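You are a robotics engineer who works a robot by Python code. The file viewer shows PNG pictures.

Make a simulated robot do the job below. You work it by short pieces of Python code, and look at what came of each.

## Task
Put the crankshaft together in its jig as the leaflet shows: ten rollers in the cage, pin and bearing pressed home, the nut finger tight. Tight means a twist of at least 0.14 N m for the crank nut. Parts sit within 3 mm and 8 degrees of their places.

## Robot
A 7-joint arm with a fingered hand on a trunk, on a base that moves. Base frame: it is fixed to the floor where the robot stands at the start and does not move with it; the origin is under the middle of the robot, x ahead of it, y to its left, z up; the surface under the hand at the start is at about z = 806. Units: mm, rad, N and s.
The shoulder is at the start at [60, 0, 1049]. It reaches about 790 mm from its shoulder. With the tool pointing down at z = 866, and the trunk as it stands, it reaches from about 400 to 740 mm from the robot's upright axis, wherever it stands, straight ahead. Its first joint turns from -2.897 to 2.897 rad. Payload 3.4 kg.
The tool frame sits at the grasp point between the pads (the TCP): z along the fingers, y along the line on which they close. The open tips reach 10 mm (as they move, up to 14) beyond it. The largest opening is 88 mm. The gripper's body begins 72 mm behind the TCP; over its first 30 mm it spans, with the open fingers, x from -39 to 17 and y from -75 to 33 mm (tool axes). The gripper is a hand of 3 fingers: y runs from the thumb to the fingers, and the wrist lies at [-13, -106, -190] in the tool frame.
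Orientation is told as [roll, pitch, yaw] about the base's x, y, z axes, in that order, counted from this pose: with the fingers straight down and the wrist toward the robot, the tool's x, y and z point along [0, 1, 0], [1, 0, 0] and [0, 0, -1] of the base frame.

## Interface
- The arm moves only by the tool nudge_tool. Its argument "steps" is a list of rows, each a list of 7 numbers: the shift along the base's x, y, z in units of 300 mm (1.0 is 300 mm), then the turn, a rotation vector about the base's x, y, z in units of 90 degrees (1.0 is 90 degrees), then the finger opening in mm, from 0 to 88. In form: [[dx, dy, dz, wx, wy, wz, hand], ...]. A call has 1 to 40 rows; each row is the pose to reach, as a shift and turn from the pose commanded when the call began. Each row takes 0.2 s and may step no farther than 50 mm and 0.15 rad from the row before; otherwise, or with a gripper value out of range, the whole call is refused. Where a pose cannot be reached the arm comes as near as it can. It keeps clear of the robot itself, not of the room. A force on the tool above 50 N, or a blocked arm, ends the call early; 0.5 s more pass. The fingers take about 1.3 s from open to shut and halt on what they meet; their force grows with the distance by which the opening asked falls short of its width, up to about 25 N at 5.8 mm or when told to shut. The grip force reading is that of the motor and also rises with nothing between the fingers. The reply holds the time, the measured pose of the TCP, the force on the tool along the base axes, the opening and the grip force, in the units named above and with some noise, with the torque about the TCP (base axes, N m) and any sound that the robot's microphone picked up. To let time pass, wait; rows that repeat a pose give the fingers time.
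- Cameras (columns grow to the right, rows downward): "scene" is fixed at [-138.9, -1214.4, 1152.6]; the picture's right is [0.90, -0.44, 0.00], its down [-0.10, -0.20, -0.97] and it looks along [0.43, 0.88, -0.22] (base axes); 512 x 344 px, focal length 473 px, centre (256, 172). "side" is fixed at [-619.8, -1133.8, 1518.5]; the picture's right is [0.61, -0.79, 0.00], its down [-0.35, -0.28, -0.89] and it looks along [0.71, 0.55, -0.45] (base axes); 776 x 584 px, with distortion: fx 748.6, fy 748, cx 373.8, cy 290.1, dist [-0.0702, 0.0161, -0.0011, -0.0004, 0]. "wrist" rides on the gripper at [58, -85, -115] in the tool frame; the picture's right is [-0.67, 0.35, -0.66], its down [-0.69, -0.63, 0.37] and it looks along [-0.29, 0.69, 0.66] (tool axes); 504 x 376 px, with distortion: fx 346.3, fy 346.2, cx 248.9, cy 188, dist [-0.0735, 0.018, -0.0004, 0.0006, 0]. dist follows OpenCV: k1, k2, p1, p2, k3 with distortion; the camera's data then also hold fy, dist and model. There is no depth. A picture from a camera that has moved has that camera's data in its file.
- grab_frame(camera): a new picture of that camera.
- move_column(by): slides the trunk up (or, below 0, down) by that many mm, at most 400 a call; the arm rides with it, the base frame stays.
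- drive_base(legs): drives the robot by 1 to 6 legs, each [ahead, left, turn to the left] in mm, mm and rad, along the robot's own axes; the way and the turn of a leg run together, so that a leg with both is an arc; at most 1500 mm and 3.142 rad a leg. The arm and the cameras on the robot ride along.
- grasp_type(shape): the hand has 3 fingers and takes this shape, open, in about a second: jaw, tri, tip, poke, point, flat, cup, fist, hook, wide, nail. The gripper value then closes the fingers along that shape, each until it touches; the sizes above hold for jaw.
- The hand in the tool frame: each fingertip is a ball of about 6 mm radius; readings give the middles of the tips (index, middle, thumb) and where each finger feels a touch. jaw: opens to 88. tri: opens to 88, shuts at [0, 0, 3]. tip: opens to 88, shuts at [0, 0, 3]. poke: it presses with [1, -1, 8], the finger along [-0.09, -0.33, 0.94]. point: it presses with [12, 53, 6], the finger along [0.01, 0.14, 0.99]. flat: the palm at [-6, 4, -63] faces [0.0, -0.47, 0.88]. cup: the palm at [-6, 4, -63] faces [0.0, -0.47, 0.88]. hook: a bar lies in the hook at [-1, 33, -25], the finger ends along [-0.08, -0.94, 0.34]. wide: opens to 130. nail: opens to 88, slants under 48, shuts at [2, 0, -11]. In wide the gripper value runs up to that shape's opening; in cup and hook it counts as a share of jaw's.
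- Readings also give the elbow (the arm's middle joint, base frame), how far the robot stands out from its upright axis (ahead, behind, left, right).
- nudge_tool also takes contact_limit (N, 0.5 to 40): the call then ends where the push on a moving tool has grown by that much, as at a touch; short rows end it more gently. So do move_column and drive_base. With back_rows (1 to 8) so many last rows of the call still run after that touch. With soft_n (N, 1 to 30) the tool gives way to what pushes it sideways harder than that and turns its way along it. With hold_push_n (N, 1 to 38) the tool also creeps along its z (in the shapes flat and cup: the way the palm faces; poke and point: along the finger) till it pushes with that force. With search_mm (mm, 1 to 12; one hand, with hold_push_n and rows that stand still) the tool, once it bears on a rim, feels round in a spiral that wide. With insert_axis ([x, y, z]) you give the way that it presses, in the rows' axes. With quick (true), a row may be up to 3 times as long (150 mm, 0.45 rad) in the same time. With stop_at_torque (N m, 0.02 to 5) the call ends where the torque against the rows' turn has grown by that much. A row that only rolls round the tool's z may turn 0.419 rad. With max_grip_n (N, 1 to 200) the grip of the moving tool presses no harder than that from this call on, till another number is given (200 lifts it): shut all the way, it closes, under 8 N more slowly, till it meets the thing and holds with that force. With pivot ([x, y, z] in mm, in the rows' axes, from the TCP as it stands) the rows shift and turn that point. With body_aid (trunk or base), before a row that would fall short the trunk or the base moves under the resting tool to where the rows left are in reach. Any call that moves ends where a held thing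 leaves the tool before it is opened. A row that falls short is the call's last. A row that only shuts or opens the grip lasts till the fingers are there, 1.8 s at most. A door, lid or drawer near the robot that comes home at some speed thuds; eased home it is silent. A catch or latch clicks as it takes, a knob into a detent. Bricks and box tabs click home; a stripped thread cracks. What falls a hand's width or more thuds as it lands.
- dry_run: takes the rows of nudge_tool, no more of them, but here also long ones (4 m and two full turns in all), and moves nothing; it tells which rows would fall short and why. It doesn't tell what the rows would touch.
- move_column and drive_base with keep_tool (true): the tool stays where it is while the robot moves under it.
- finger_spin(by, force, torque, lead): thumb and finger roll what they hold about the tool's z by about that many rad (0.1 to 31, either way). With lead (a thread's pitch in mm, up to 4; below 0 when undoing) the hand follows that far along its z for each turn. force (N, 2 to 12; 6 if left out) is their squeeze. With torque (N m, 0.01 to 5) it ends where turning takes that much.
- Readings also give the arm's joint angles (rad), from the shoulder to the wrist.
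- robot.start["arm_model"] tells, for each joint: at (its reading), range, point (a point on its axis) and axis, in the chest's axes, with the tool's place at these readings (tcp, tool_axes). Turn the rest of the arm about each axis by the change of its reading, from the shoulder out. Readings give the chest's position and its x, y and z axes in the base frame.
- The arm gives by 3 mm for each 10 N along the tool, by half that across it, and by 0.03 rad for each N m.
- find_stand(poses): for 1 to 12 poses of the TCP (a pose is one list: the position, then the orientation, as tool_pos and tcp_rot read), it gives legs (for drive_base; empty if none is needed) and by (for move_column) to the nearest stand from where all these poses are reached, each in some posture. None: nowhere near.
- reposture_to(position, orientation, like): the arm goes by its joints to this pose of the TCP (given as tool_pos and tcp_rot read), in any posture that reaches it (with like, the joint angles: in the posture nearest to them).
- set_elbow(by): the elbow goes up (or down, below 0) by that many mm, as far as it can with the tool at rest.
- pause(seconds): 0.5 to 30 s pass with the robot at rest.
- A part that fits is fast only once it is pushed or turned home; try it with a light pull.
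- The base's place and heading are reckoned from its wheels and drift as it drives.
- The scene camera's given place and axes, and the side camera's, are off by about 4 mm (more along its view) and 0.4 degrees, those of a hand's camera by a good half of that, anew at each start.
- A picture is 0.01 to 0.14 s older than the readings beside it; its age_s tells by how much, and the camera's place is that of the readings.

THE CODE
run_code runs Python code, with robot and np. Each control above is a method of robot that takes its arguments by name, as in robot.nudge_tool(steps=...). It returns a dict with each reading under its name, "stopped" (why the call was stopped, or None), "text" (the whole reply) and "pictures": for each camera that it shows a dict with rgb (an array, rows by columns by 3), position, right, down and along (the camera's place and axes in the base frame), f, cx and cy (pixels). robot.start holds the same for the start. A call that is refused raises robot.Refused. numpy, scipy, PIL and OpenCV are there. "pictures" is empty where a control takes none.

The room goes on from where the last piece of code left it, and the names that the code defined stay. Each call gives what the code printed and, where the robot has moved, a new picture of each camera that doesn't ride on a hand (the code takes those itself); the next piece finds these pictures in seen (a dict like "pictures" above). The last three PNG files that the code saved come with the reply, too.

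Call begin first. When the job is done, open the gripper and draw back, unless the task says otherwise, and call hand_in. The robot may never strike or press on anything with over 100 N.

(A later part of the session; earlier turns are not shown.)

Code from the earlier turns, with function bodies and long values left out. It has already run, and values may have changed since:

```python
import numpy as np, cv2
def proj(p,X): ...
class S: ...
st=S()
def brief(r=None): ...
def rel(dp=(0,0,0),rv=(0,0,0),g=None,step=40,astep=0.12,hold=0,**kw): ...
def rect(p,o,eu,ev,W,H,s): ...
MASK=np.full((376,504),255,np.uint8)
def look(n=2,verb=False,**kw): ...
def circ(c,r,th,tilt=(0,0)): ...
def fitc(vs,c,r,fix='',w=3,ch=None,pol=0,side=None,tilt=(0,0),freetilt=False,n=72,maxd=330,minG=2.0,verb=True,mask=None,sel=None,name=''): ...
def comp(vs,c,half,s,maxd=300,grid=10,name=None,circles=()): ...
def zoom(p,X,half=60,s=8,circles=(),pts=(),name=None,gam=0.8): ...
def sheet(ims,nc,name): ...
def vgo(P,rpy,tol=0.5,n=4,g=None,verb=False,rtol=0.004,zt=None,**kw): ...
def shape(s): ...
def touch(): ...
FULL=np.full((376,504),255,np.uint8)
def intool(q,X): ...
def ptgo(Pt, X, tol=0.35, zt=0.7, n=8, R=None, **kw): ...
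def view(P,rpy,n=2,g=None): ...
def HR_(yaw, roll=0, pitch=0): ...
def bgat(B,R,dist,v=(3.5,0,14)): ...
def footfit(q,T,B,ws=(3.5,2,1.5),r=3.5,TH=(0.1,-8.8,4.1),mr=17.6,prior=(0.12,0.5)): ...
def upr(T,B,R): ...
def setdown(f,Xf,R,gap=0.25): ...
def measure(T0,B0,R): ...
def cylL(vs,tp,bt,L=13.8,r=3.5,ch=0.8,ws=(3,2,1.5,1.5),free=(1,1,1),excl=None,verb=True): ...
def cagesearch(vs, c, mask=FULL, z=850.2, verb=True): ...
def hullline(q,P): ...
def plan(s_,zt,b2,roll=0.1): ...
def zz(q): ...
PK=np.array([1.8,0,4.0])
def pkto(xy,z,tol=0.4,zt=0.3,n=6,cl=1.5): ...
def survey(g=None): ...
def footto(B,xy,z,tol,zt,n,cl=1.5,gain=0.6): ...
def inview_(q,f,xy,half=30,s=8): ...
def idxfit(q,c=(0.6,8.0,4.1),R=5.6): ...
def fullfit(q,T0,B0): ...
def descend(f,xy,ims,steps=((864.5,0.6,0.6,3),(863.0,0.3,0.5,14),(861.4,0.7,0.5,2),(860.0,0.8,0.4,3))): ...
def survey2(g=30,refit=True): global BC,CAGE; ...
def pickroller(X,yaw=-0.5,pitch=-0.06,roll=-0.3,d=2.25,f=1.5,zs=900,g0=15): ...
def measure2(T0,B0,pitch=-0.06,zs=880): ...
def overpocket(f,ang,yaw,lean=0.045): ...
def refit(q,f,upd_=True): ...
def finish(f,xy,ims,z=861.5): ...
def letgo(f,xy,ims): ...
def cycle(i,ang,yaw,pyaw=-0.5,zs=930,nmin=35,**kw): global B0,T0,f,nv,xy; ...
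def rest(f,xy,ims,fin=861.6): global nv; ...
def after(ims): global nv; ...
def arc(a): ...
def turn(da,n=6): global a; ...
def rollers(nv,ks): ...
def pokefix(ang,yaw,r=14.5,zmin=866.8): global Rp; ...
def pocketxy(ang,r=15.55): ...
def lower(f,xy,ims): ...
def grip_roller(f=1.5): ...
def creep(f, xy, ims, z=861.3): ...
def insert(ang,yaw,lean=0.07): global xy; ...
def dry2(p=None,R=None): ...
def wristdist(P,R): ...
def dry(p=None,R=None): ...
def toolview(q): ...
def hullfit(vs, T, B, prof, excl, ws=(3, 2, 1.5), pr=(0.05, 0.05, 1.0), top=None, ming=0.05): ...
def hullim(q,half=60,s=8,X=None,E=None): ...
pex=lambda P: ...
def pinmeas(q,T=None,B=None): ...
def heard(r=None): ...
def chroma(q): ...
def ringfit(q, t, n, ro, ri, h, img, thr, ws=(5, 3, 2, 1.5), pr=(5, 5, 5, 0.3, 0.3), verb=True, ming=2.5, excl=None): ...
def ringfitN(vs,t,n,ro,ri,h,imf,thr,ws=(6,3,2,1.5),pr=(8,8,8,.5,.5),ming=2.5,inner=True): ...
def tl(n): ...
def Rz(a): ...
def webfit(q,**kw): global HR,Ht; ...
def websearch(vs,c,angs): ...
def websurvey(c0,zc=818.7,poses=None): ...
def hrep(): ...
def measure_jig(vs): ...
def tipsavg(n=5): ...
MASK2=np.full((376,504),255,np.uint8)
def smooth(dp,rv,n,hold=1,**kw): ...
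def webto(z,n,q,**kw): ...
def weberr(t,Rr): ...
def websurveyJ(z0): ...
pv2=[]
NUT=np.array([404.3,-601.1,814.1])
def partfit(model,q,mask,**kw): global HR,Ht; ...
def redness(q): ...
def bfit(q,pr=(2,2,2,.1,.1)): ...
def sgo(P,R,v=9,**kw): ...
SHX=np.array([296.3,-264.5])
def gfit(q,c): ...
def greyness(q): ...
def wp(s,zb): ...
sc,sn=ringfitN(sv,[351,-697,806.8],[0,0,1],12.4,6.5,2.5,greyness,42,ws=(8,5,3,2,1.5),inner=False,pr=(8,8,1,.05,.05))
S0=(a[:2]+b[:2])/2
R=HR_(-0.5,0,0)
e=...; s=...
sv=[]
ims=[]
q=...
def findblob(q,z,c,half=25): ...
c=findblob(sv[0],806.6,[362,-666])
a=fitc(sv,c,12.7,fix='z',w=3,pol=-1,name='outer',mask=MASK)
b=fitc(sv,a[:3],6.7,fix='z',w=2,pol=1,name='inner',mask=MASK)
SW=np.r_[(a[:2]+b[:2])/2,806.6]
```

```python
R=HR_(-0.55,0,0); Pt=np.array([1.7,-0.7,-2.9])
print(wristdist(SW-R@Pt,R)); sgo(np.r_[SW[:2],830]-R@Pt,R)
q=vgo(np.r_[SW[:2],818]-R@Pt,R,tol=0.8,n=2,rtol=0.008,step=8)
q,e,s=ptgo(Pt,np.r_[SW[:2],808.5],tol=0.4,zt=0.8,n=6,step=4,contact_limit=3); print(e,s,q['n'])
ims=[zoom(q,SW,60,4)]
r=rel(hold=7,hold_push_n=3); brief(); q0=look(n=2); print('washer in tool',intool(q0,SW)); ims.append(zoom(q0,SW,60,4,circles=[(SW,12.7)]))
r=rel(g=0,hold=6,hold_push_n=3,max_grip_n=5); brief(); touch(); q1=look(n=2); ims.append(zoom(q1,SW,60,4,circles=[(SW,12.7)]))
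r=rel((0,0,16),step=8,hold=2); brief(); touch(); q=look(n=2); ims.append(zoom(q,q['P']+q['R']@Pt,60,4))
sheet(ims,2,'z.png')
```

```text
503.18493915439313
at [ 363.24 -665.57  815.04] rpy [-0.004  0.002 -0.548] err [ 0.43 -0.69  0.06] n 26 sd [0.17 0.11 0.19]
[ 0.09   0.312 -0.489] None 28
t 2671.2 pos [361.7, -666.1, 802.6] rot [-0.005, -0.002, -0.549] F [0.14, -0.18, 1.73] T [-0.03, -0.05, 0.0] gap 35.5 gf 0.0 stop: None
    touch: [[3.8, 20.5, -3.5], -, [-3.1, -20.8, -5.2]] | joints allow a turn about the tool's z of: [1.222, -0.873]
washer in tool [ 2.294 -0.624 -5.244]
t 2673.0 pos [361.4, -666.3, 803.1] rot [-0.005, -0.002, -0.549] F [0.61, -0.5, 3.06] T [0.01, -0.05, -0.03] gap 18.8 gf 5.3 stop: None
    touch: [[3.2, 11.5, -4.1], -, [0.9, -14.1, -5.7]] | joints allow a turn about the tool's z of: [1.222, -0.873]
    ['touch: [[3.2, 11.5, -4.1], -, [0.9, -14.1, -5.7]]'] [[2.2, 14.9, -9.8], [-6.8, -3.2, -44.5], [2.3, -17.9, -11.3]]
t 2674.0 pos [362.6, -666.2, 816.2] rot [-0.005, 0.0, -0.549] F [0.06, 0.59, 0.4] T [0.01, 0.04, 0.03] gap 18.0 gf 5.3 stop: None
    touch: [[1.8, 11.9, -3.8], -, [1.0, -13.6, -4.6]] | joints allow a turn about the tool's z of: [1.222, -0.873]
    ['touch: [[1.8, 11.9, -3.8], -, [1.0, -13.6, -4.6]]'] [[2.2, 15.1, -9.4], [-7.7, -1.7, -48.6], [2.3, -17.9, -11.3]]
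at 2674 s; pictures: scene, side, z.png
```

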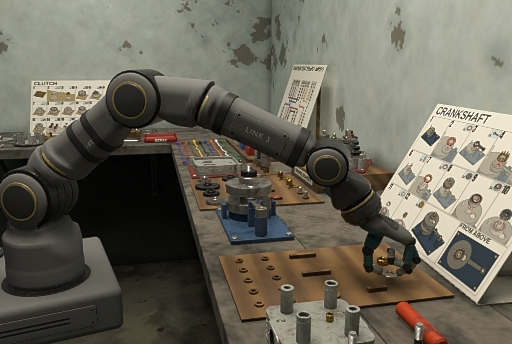

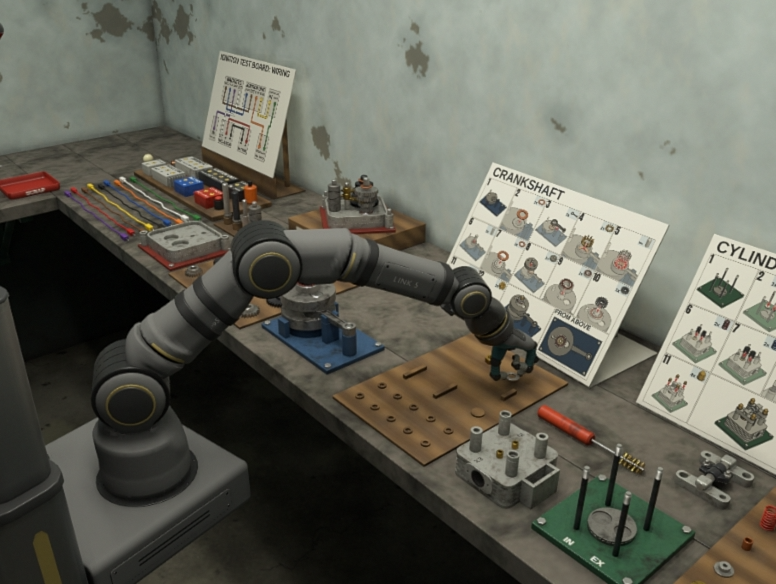

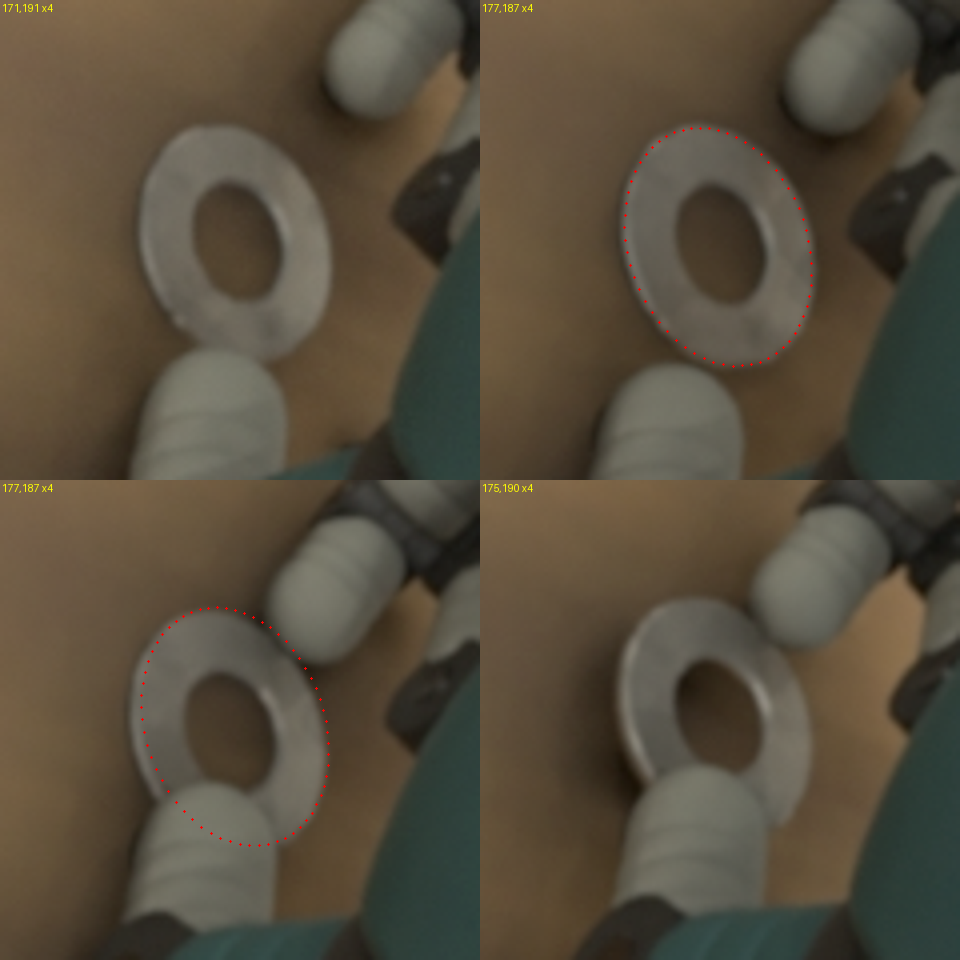

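```python
SWM=[((0,0,0),12.7,0,None,'far'),((0,0,0),6.7,0,None,None)]
def swfit(q,c,z=None):
    tv=dict(toolview(q),mask=FULL); sel=lambda th,p: True
    c=np.array(c,float); c[2]=c[2] if z is None else z
    thumb=lambda uv:np.hypot(uv[:,0]-230,uv[:,1]-279)<21
    a=fitc([tv],c,6.7,fix='zr',w=2.5,verb=False,sel=lambda th,p:~thumb(proj(p,circ(c,6.7,th))),minG=1.2)[:3]; f1=st.fit
    b=fitc([tv],a,12.9,fix='zr',w=2,verb=False,sel=lambda th,p:~thumb(proj(p,circ(c,12.9,th)))&(np.hypot(*(proj(p,circ(c,12.9,th))-[259,216]).T)>15),minG=1.2)[:3]
    print('  inner',a.round(2),f1[0],round(f1[1],2),'outer',b.round(2),st.fit[0],round(st.fit[1],2)); return (a+b)/2
S0_=intool(q0,SW); a=swfit(q0,S0_); b=swfit(q1,a); c=swfit(q,b); print(S0_+b-a,S0_+c-a)
R=HR_(-0.4,0,0); sgo([345,-600,900],R); sgo([298,-290,950],R)
sh=[]
for P in ([290,-300,950],[275,-280,945]):
    sgo(P,R); q=look(n=2); sh.append(q); print(q['n']); c=swfit(q,c); print(S0_+c-a)
SH=fitc(sh,np.r_[SHX,930.6],5,fix='z',w=2,name='shaft top',mask=FULL)
sheet([zoom(v,v['P']+[0,0,-5],70,5,circles=[(SH[:3],5),(v['P']+v['R']@c,6.7),(v['P']+v['R']@c,12.9)]) for v in sh],2,'z.png'); touch()
```

```text
inner [ 1.98 -0.46 -5.24] 39 0.16 outer [ 2.28 -0.52 -5.24] 53 0.19
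  inner [ 2.8  -2.05 -5.24] 44 0.32 outer [ 3.03 -2.18 -5.24] 52 0.14
  inner [ 3.49 -3.04 -5.24] 40 0.17 outer [ 3.26 -2.19 -5.24] 53 0.25
[ 3.078 -2.249 -5.244] [ 3.542 -2.752 -5.244]
206
  inner [ 3.05 -3.07 -5.24] 45 0.31 outer [ 3.47 -2.94 -5.24] 53 0.34
[ 3.425 -3.136 -5.244]
225
  inner [ 3.03 -3.07 -5.24] 45 0.46 outer [ 3.52 -2.82 -5.24] 47 0.4
[ 3.438 -3.079 -5.244]
shaft top c [ 296.59 -264.6   930.6 ] r 5.07  views 2 n 143 med 0.14
    ['touch: [[2.4, 12.1, -5.5], -, [0.4, -14.3, -5.2]]'] [[1.5, 14.7, -10.4], [-7.7, -1.7, -48.6], [2.3, -17.9, -11.3]]
at 2686 s; pictures: scene, side, z.png
```

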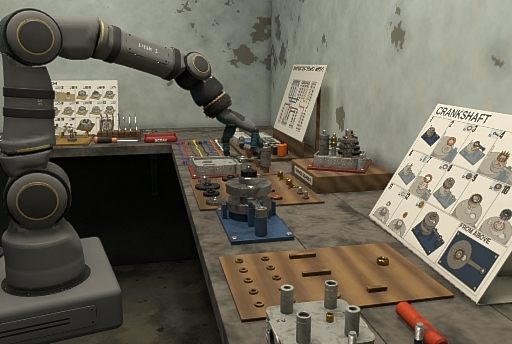

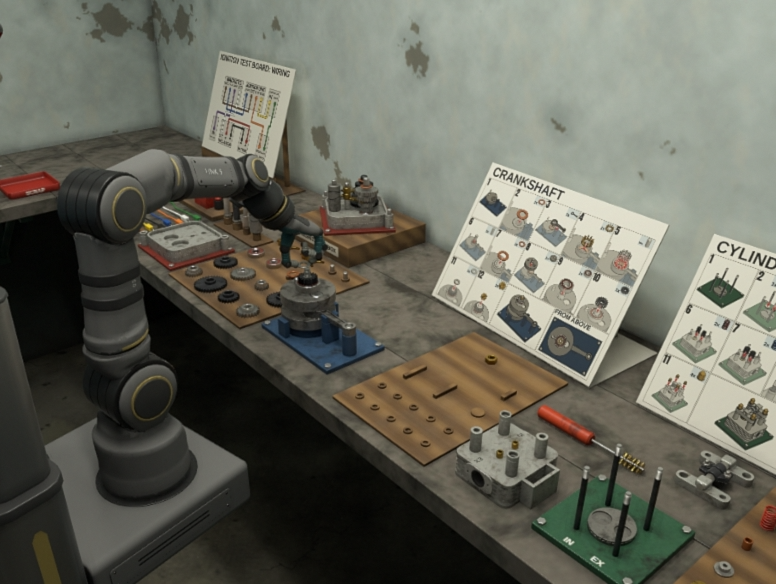

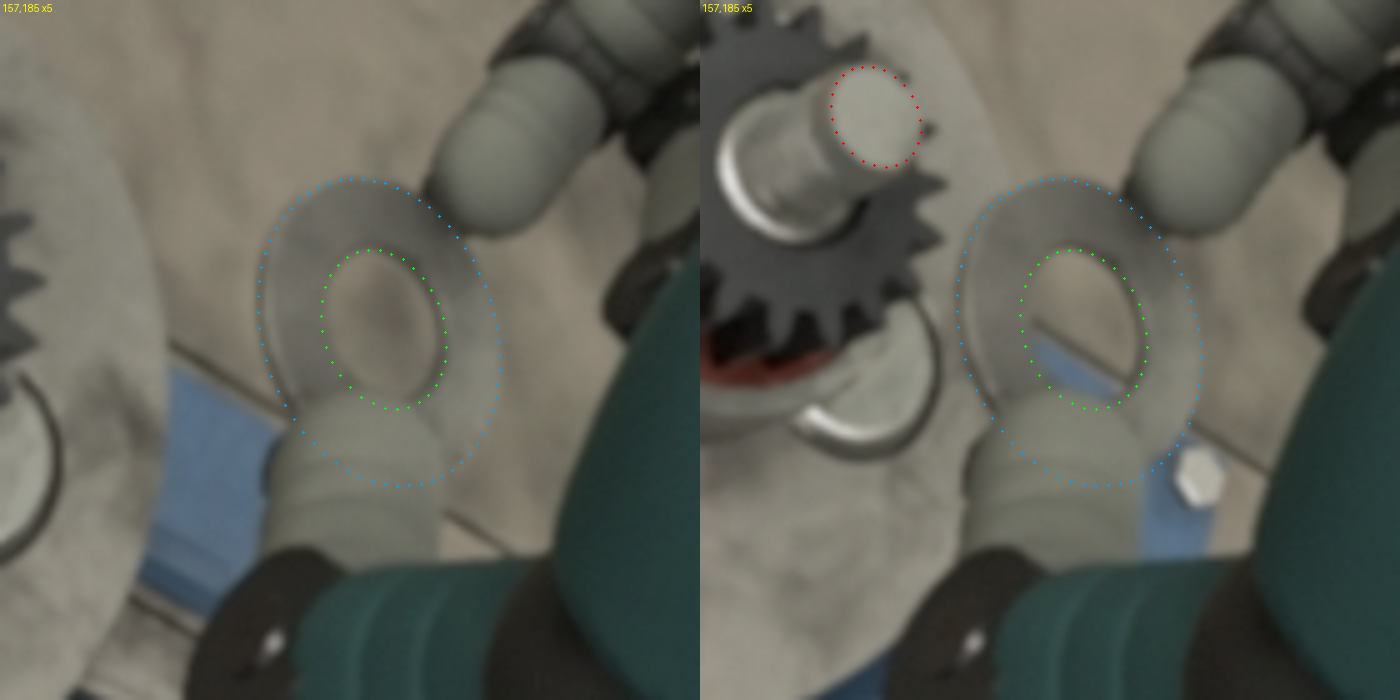

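```python
Pw=np.array([2.9,-2.15,-4.1]); SHX=np.array([296.45,-264.5])
q=vgo(np.r_[SHX,940]-R@Pw,R,tol=0.8,n=2,rtol=0.008,step=6)
ims=[]
for z in (935.5,933.8,931,927,923,919.5):
    q,e,s=ptgo(Pw,np.r_[SHX,z],tol=0.4 if z>933 else 0.8,zt=0.7,n=4 if z>933 else 1,contact_limit=2,step=1 if z>926 else 1.5)
    print(z,e.round(2),s,q['n'],st.r.get('mean force',st.r['ft_force']),st.r['finger_gap'],heard()); cc=swfit(q,c)
    ims.append(zoom(q,q['P']+q['R']@Pw,45,6,circles=[(np.r_[SHX,930.6],5)]))
    if s or np.linalg.norm(cc-c)>1.5: break
touch(); sheet(ims,3,'z.png')
```

```text
at [ 297.69 -268.09  935.11] rpy [ 0.002  0.    -0.396] err [-0.39  0.08  0.79] n 179 sd [0.09 0.09 0.21]
935.5 [0.41 0.21 0.46] None 192 [0.6, 0.0, 0.3] 18.2 []
  inner [ 4.38 -3.67 -5.24] 35 0.16 outer [ 3.44 -2.75 -5.24] 50 0.44
933.8 [-0.08  0.2   0.05] None 187 [0.0, 0.2, -0.2] 18.2 []
  inner [ 2.92 -3.2  -5.24] 43 0.37 outer [ 3.56 -2.76 -5.24] 50 0.34
931 [-0.54 -0.18 -0.42] stopped in row 4: the force on the tool changed by as much as was asked; the commanded pose now lies on the row's line, as far along as the tool got 188 [-1.3, 0.4, 0.9] 18.2 []
  inner [ 3.54 -3.9  -5.24] 36 0.41 outer [ 3.44 -2.75 -5.24] 50 0.3
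    ['touch: [[3.5, 11.1, -5.6], -, [0.5, -13.9, -5.7]]'] [[1.5, 14.7, -10.4], [-7.7, -1.7, -48.6], [2.3, -17.9, -11.3]]
at 2695 s; pictures: scene, side, z.png
```

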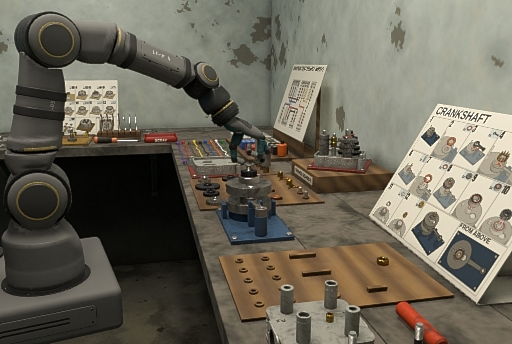

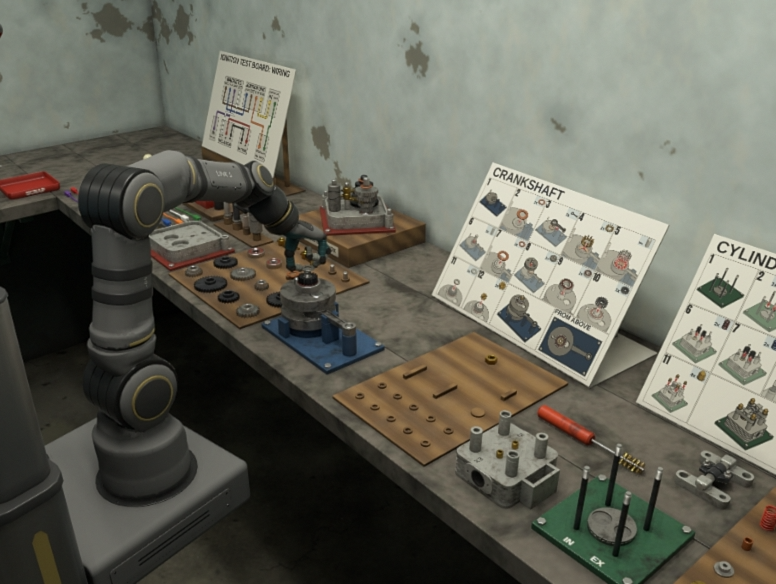

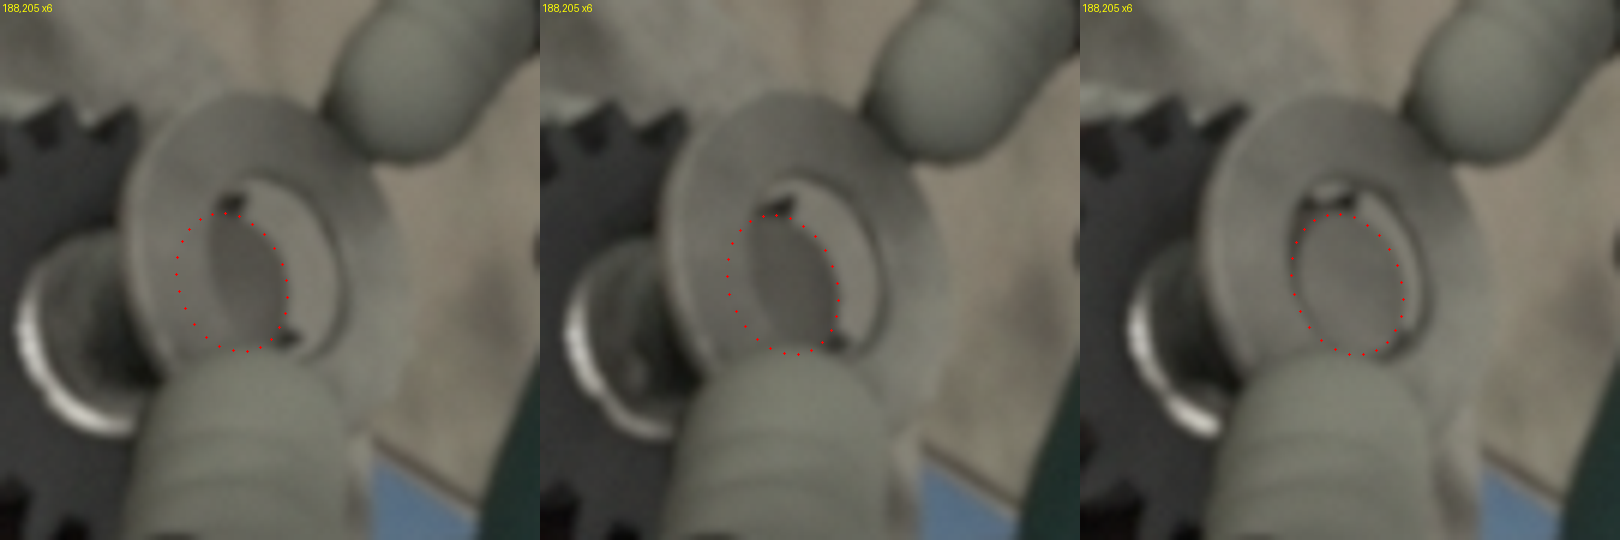

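```python
ims=[]
for z in (929.5,927,923,920,918.5):
    q,e,s=ptgo(Pw,np.r_[SHX+[-0.3,0],z],tol=0.8,zt=0.7,n=1,contact_limit=3,step=0.8 if z>926 else 1.2)
    print(z,e.round(2),s,q['n'],st.r.get('mean force',st.r['ft_force']),st.r['finger_gap'],heard()); cc=swfit(q,c)
    ims.append(zoom(q,q['P']+q['R']@Pw,45,6,circles=[(np.r_[SHX,930.6],5)]))
    if s or st.r['finger_gap']<15: break
touch(); sheet(ims,3,'z.png')
```

```text
929.5 [-0.13  0.84  0.11] None 186 [-1.0, 1.5, 0.8] 18.5 []
  inner [ 3.79 -3.92 -5.24] 41 0.37 outer [ 4.41 -3.03 -5.24] 33 0.34
927 [ 0.19 -0.58  0.46] None 189 [-0.4, -0.5, 1.0] 18.5 []
  inner [ 2.8  -1.39 -5.24] 42 0.42 outer [ 3.42 -2.42 -5.24] 40 0.29
923 [-0.14 -0.43 -1.27] None 190 [0.3, -0.7, 0.2] 18.5 []
  inner [ 3.14 -2.31 -5.24] 34 0.34 outer [ 3.48 -2.47 -5.24] 38 0.19
920 [-0.58 -0.08  0.52] None 195 [-1.5, 1.0, 0.4] 18.5 []
  inner [ 2.06 -2.65 -5.24] 39 0.34 outer [ 3.32 -2.34 -5.24] 40 0.41
918.5 [-0.7  -0.16 -0.23] None 203 [-1.4, 0.0, -0.4] 18.5 []
  inner [ 1.92 -2.08 -5.24] 39 0.38 outer [ 3.35 -2.16 -5.24] 39 0.34
    ['touch: [[3.0, 11.1, -4.8], -, [-0.4, -14.5, -4.7]]'] [[2.8, 14.1, -10.0], [-7.7, -1.7, -48.6], [2.3, -17.9, -11.3]]
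at 2700 s; pictures: scene, side, z.png
```

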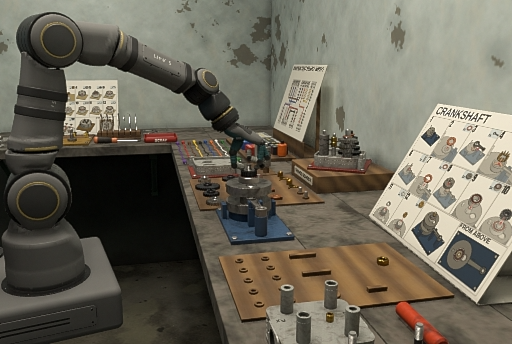

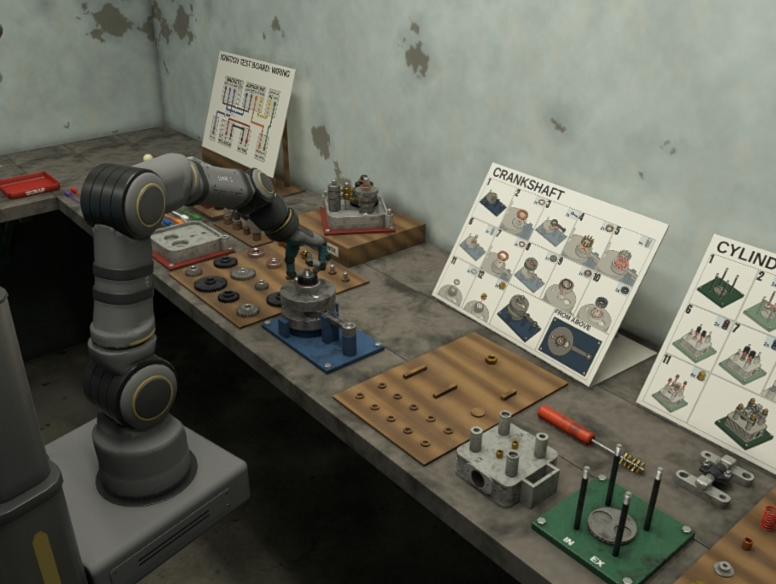

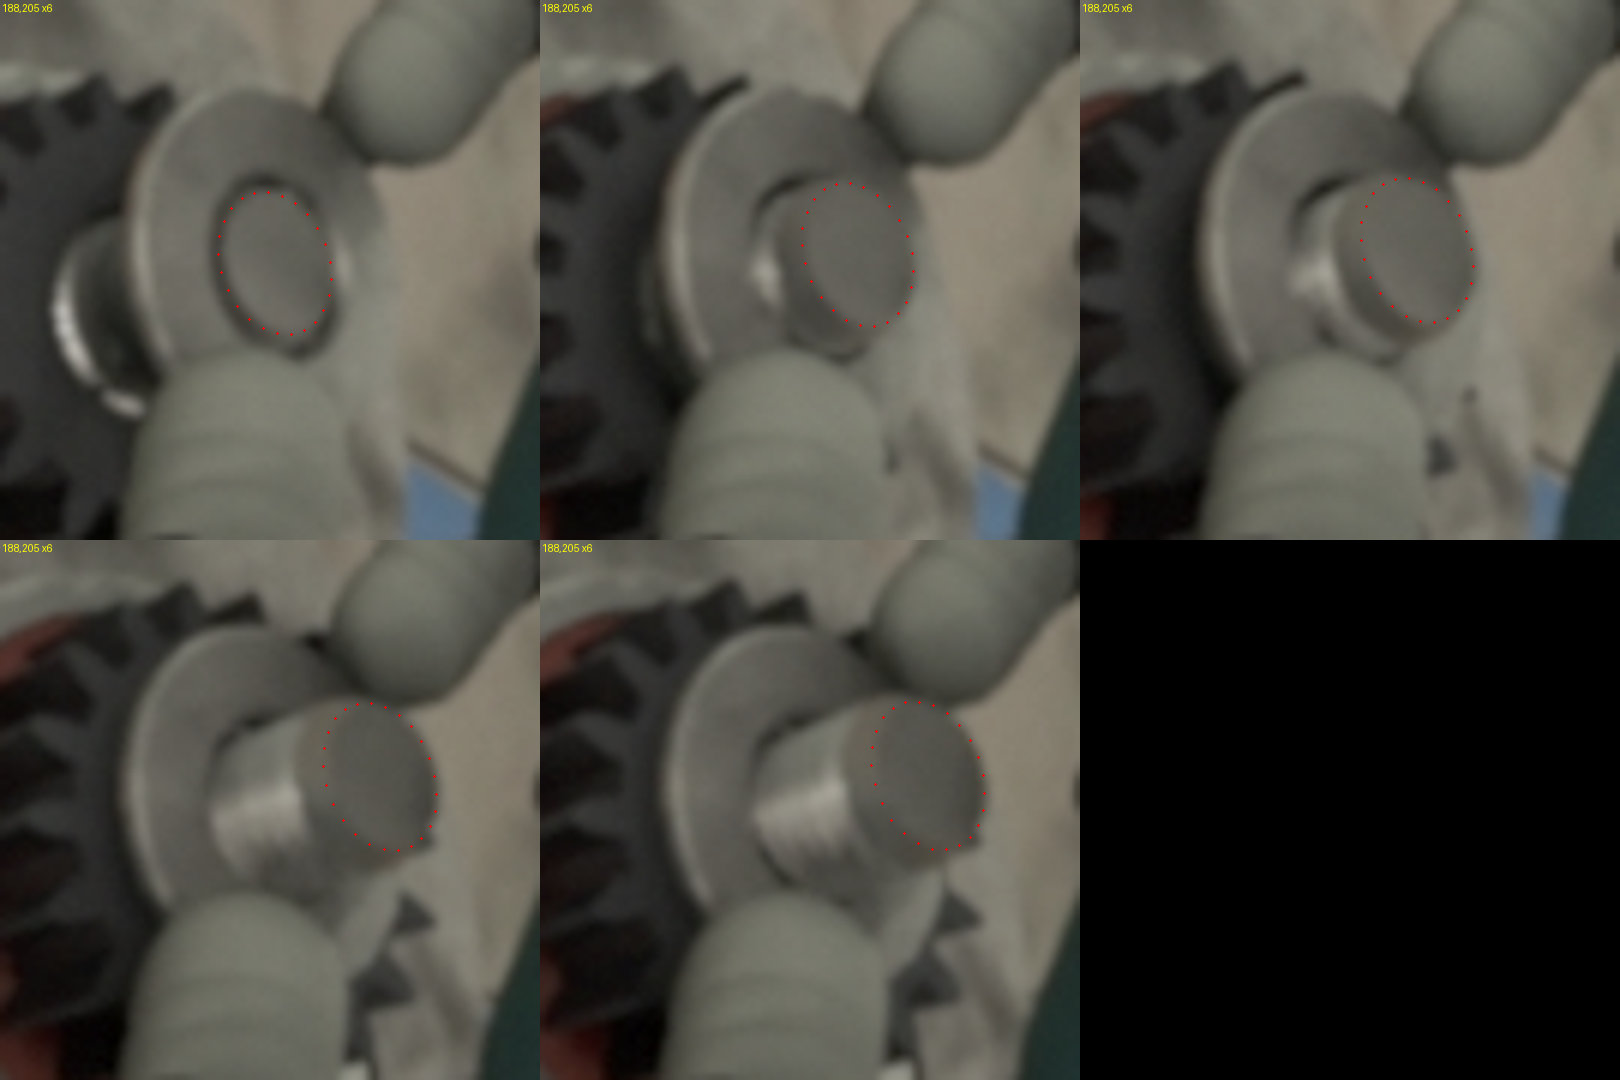

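```python
r=rel((0,0,-0.8),step=0.5,hold=1,contact_limit=2); brief()
rel(g=34,hold=3); rel((0,0,40),step=6,hold=1)
t,Rr,wj=websurveyJ(887.4)
for v in wj: v['mask']=MASK
SH=fitc(wj,np.r_[SHX,930.6],5,w=2,name='shaft top'); w3=fitc(wj,np.r_[SH[:2],918],12.7,fix='r',w=2,pol=-1,name='steel washer',freetilt=True)
sheet([zoom(q,np.r_[SHX,915],60,5,circles=[(w3[:3],12.7),(SH[:3],5)]) for q in wj],3,'z.png')
comp([dict(v,mask=MASK2) for v in pv2[:5]],NUT,16,22,grid=5,name='c.png',circles=[(NUT,6.1),(NUT,9.5),(NUT,11)])
```

```text
t 2701.0 pos [295.2, -267.9, 913.4] rot [0.0, -0.005, -0.395] F [-0.5, -0.3, 0.2] T [-0.03, 0.0, 0.04] gap 18.5 gf 4.8 stop: None
    touch: [[1.8, 10.9, -4.8], -, [1.1, -14.4, -5.1]] | joints allow a turn about the tool's z of: [1.745, -0.349]
122 [0.1  0.15 0.22]
209 [0.14 0.09 0.27]
144 [0.12 0.13 0.23]
 T [ 296.51 -264.32  886.96] rot [-0.002  0.009 -1.786] n 594 med 0.28
shaft top c [ 296.1  -264.31  931.01] r 4.92  views 3 n 208 med 0.17
steel washer c [ 296.39 -264.82  917.6 ] r 12.7 tilt [-0.021 -0.02 ] views 3 n 204 med 0.2
at 2710 s; pictures: scene, side, z.png, c.png
```

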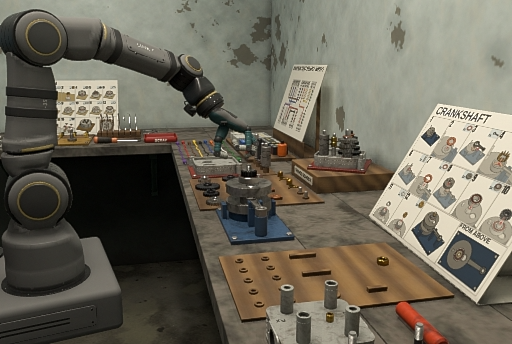

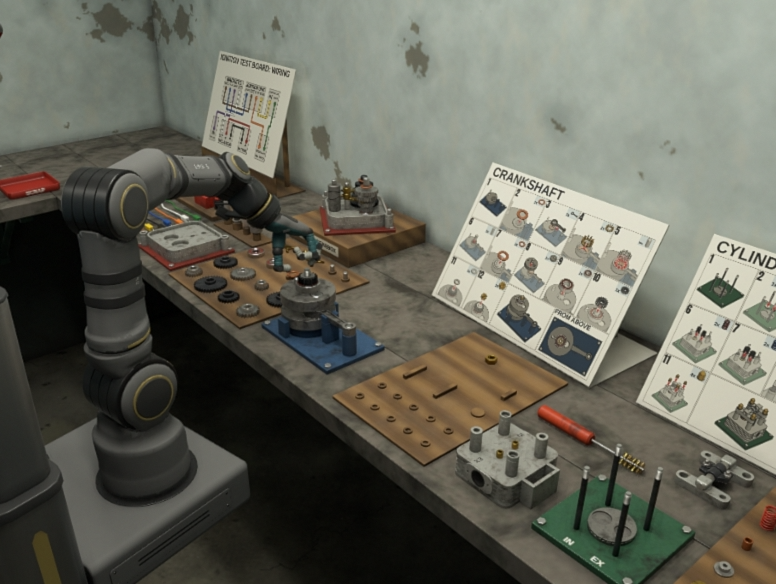

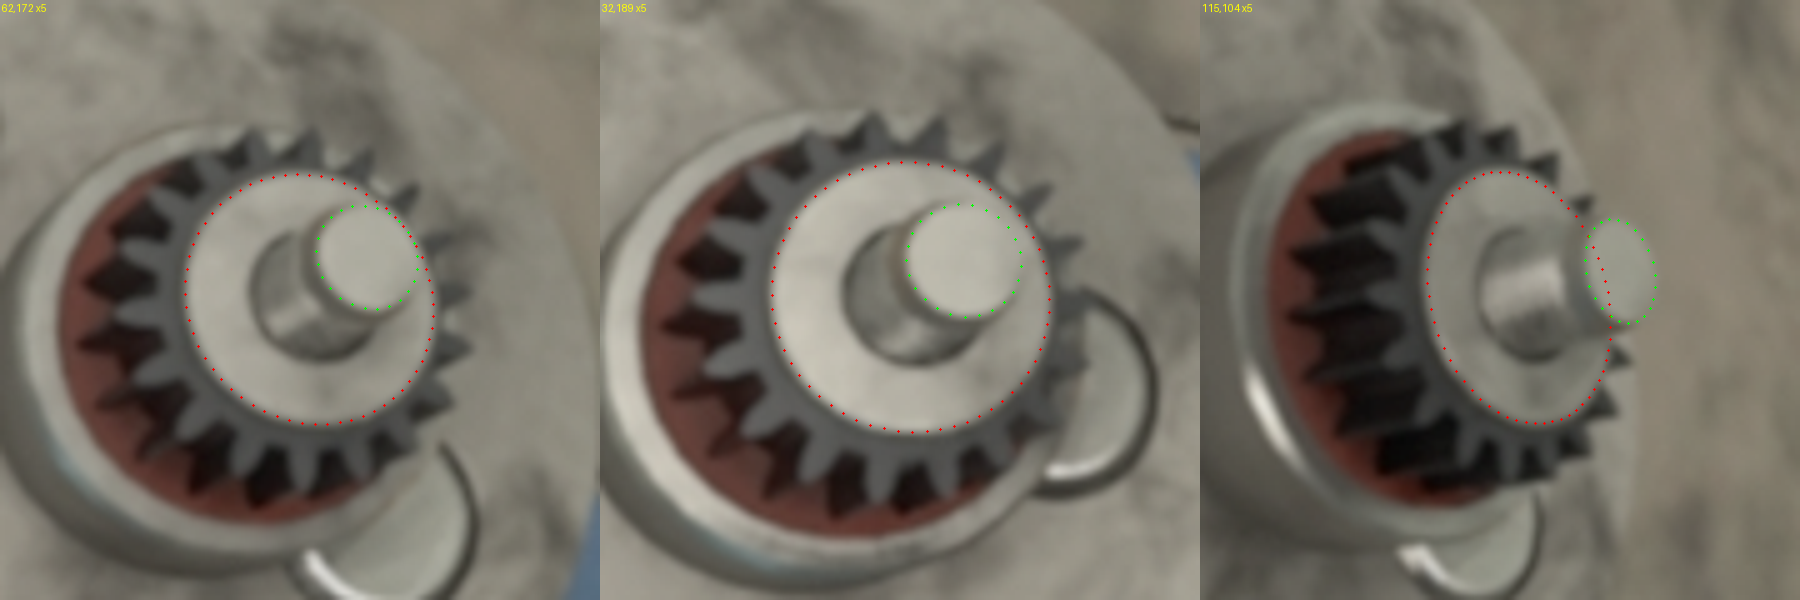

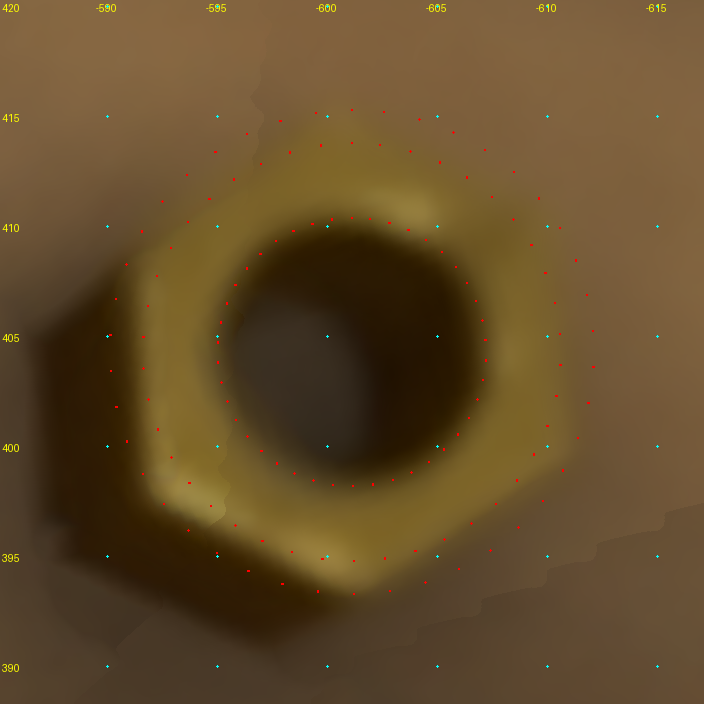

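```python
R=HR_(-0.47,0,0); SHX=np.array([296.3,-264.45])
sgo([310,-340,965],R,v=25); shape('tip'); rel(g=30,hold=3); print(tipsavg())
sgo([385,-560,920],R,v=25); print(wristdist(NUT,R))
q=view([395,-615,865],R,n=3); n1=fitc([q],NUT,6.1,fix='zr',w=2,name='nut bore',pol=1,mask=MASK); print(q['n'])
PN=np.array([0.3,0.0,1.9])
q=vgo(NUT+[0,0,18]-R@PN,R,tol=0.8,n=2,rtol=0.008,step=10)
q,e,s=ptgo(PN,NUT+[0,0,0.2],tol=0.45,zt=0.4,n=6,step=3,contact_limit=2); print(e,s,q['n'],q['sd'])
q0=look(n=3); N0=intool(q0,NUT); print(N0); touch()
rel(g=23,hold=2,max_grip_n=5); r=rel(g=10,hold=4); brief(); touch()
q1=look(n=2)
r=smooth((0,0,14),(0,0,0),6,hold=2); q=look(n=2); brief(); touch()
sheet([zoom(toolview(v),N0,40,7,circles=[(N0,6.1)]) for v in (q0,q1,q)],3,'z.png')
```

```text
[[-0.4, 21.7, 3.2], [-7.5, -2.8, -40.1], [-0.6, -21.5, 2.9]]
506.55361851974817
nut bore c [ 404.18 -600.84  814.1 ] r 6.1  views 1 n 72 med 0.15
54
at [ 404.38 -601.35  833.76] rpy [-0.003  0.002 -0.466] err [-0.22 -0.02  0.24] n 39 sd [0.1  0.1  0.15]
[-0.577 -0.574  0.306] None 26 [0.207 0.177 0.185]
[-0.474 -0.276  1.798]
    ['touch: [-, -, [3.0, -24.7, 9.8]]'] [[-0.5, 21.1, 3.5], [-7.5, -2.8, -40.1], [-0.6, -21.5, 2.9]]
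t 2729.5 pos [403.4, -601.2, 816.5] rot [-0.002, -0.002, -0.466] F [0.2, -0.13, 0.68] T [0.03, 0.01, 0.01] gap 16.7 gf 5.3 stop: None
    touch: [[0.2, 10.5, 2.7], -, [0.1, -8.6, 1.1]] | joints allow a turn about the tool's z of: [1.222, -0.873]
    ['touch: [[0.2, 10.5, 2.7], -, [0.1, -8.6, 1.1]]'] [[1.3, 14.0, 2.7], [-6.6, -2.3, -47.9], [0.8, -13.8, 1.9]]
t 2731.2 pos [403.4, -601.1, 830.0] rot [-0.002, -0.002, -0.466] F [0.07, 0.24, 0.28] T [0.0, 0.0, -0.01] gap 16.6 gf 4.8 stop: None
    touch: [[0.4, 9.8, 2.8], -, [0.1, -8.9, 1.4]] | joints allow a turn about the tool's z of: [1.222, -0.873]
    ['touch: [[0.4, 9.8, 2.8], -, [0.1, -8.9, 1.4]]'] [[1.3, 14.0, 2.7], [-6.6, -2.3, -47.9], [0.8, -13.8, 1.9]]
at 2731 s; pictures: scene, side, z.png
```

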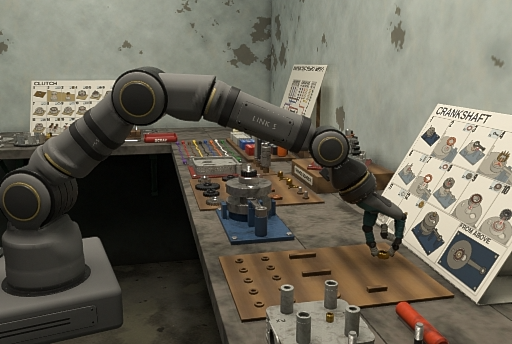

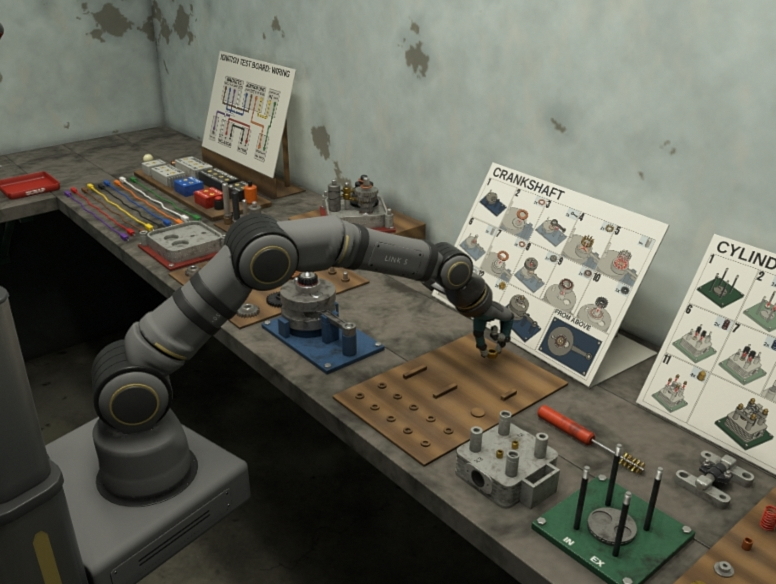

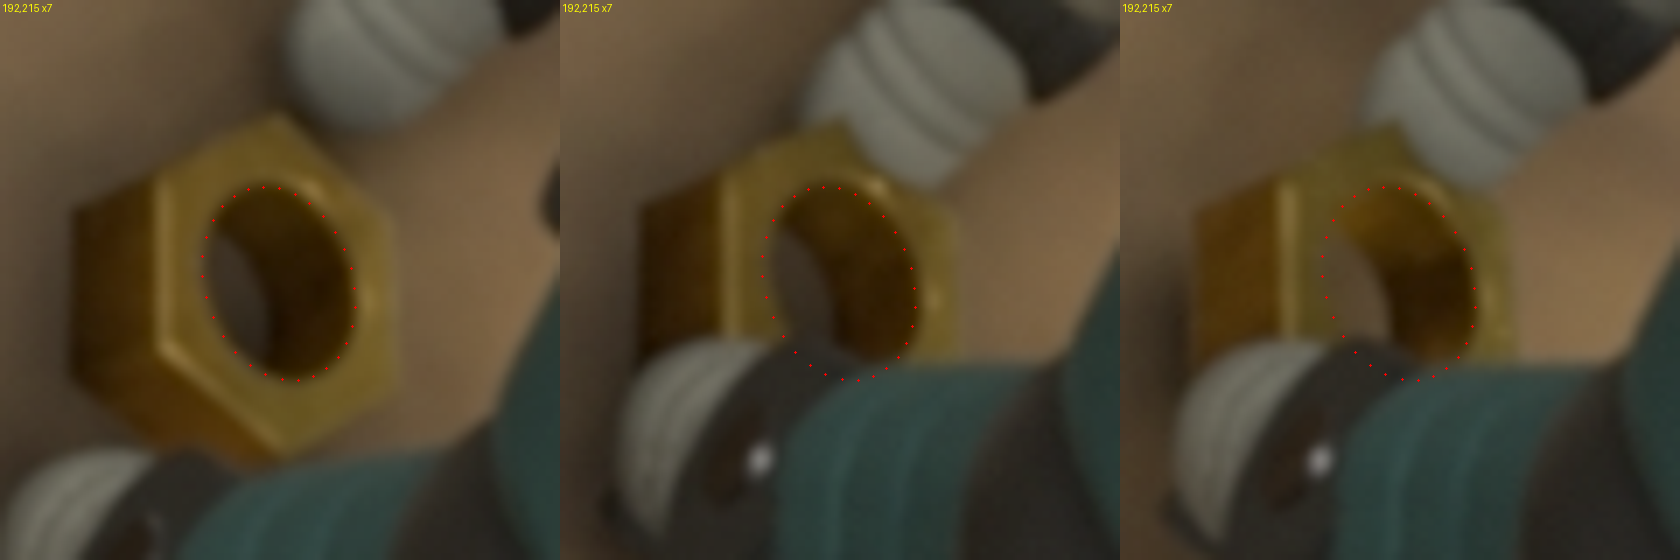

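```python
def yellow(q):
    a=q['rgb'].astype(float); return (a[...,0]+a[...,1]-2*a[...,2])/(a.sum(2)+30)*300
def nfit(q,c):
    tv=dict(toolview(q),mask=FULL); c=np.array(c,float)
    return fitc([tv],c,6.1,fix='zr',w=2,name='  bore',pol=1,minG=1.0,sel=lambda th,p:proj(p,circ(c,6.1,th))[:,1]<261)[:3]
a=nfit(q0,N0); b=nfit(q1,N0); c=nfit(q,N0)
sgo([380,-560,920],R); sgo([296,-280,958],R)
q=look(n=3); c=nfit(q,c); print(q['n']); touch()
SH=fitc([q],np.r_[SHX,930.7],5,fix='zr',w=2,name='shaft top',mask=FULL)
zoom(q,q['P']+[0,5,-12],55,8,circles=[(SH[:3],5),(q['P']+q['R']@c,6.1),(q['P']+q['R']@(c+[0,0,10]),6.1)],name='z.png')
```

```text
bore c [-0.44 -0.12  1.8 ] r 6.1  views 1 n 46 med 0.09
  bore c [-0.71  0.33  1.8 ] r 6.1  views 1 n 46 med 0.13
  bore c [-0.65 -0.2   1.8 ] r 6.1  views 1 n 35 med 0.28
  bore c [-1.03 -0.47  1.8 ] r 6.1  views 1 n 34 med 0.1
227
    ['touch: [[0.0, 9.3, 2.3], -, [-0.6, -10.9, 1.2]]'] [[-0.1, 13.2, 2.6], [-6.6, -2.3, -47.9], [0.1, -13.9, 2.8]]
shaft top c [ 296.32 -264.82  930.7 ] r 5.0  views 1 n 63 med 0.19
at 2741 s; pictures: scene, side, z.png
```

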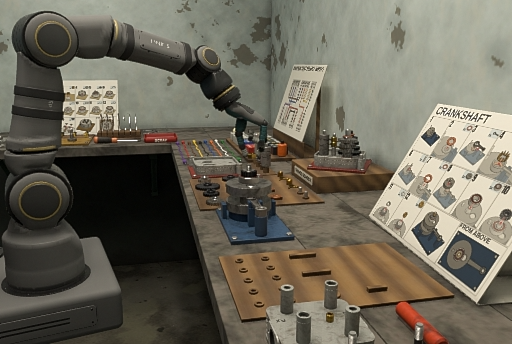

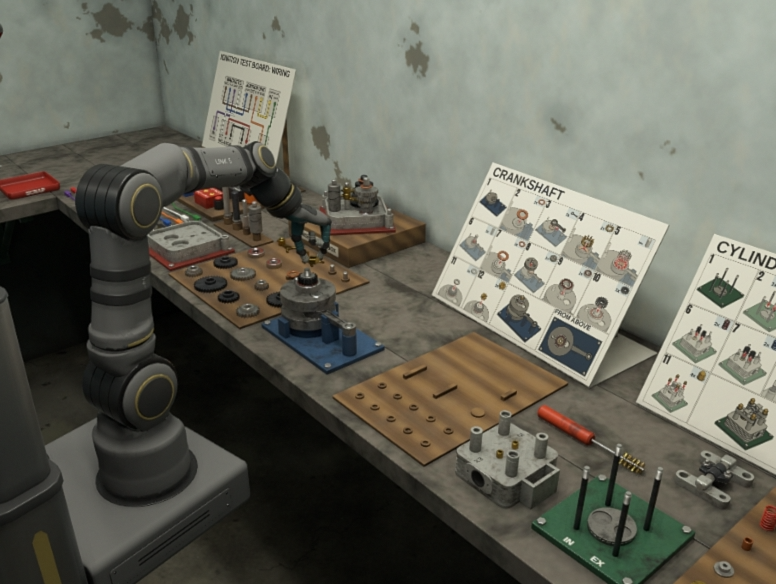

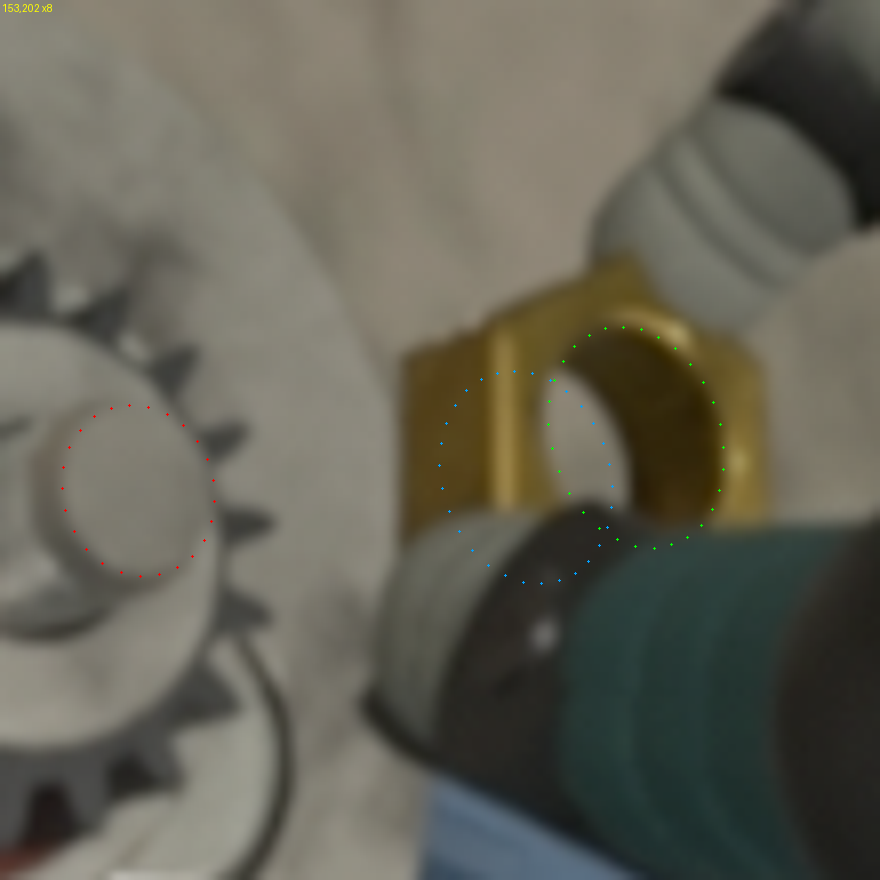

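```python
PNb=np.array([-1.1,-0.55,11.8]); SHX=np.array([296.3,-264.55])
q=vgo(np.r_[SHX,937]-R@PNb,R,tol=0.8,n=2,rtol=0.008,step=6)
ims=[]
for z in (933,931.3,929.5,928,926.5):
    q,e,s=ptgo(PNb,np.r_[SHX,z],tol=0.35 if z>931 else 0.8,zt=0.6,n=5 if z>931 else 1,contact_limit=2.5,step=0.8)
    F=st.r.get('mean force',st.r['ft_force']); print(z,e.round(2),s,q['n'],F,st.r['finger_gap'],heard()); cc=nfit(q,c)
    ims.append(zoom(q,q['P']+q['R']@PNb,45,6,circles=[(np.r_[SHX,930.7],5)]))
    if s or F[2]>2: break
touch(); sheet(ims,3,'z.png')
```

```text
at [ 297.06 -264.26  948.9 ] rpy [ 0.003  0.004 -0.476] err [ 0.23  0.44 -0.1 ] n 212 sd [0.09 0.09 0.24]
933 [-0.64 -0.15 -0.09] None 207 [-0.7, -0.5, 0.6] 17.9 []
  bore c [-0.4  -0.37  1.8 ] r 6.1  views 1 n 34 med 0.13
931.3 [-0.44  0.66 -0.14] None 214 [-0.2, -1.0, -0.2] 15.7 []
  bore c [-0.28 -0.61  1.8 ] r 6.1  views 1 n 33 med 0.12
929.5 [ 0.16 -0.41 -0.09] None 208 [-0.3, -1.0, 0.6] 16.4 []
  bore c [-0.99 -0.38  1.8 ] r 6.1  views 1 n 33 med 0.07
928 [ 0.96  0.24 -0.55] None 210 [0.4, 0.3, -1.2] 16.4 []
  bore c [-1.02 -0.4   1.8 ] r 6.1  views 1 n 33 med 0.09
926.5 [-0.06  0.11 -0.09] None 215 [-1.1, -0.8, 0.7] 16.5 []
  bore c [-0.85 -0.66  1.8 ] r 6.1  views 1 n 33 med 0.09
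    ['touch: [[0.2, 8.6, 2.7], -, [-0.3, -9.8, 1.7]]'] [[0.4, 12.6, 2.9], [-6.6, -2.3, -47.9], [0.1, -13.6, 2.0]]
at 2755 s; pictures: scene, side, z.png
```

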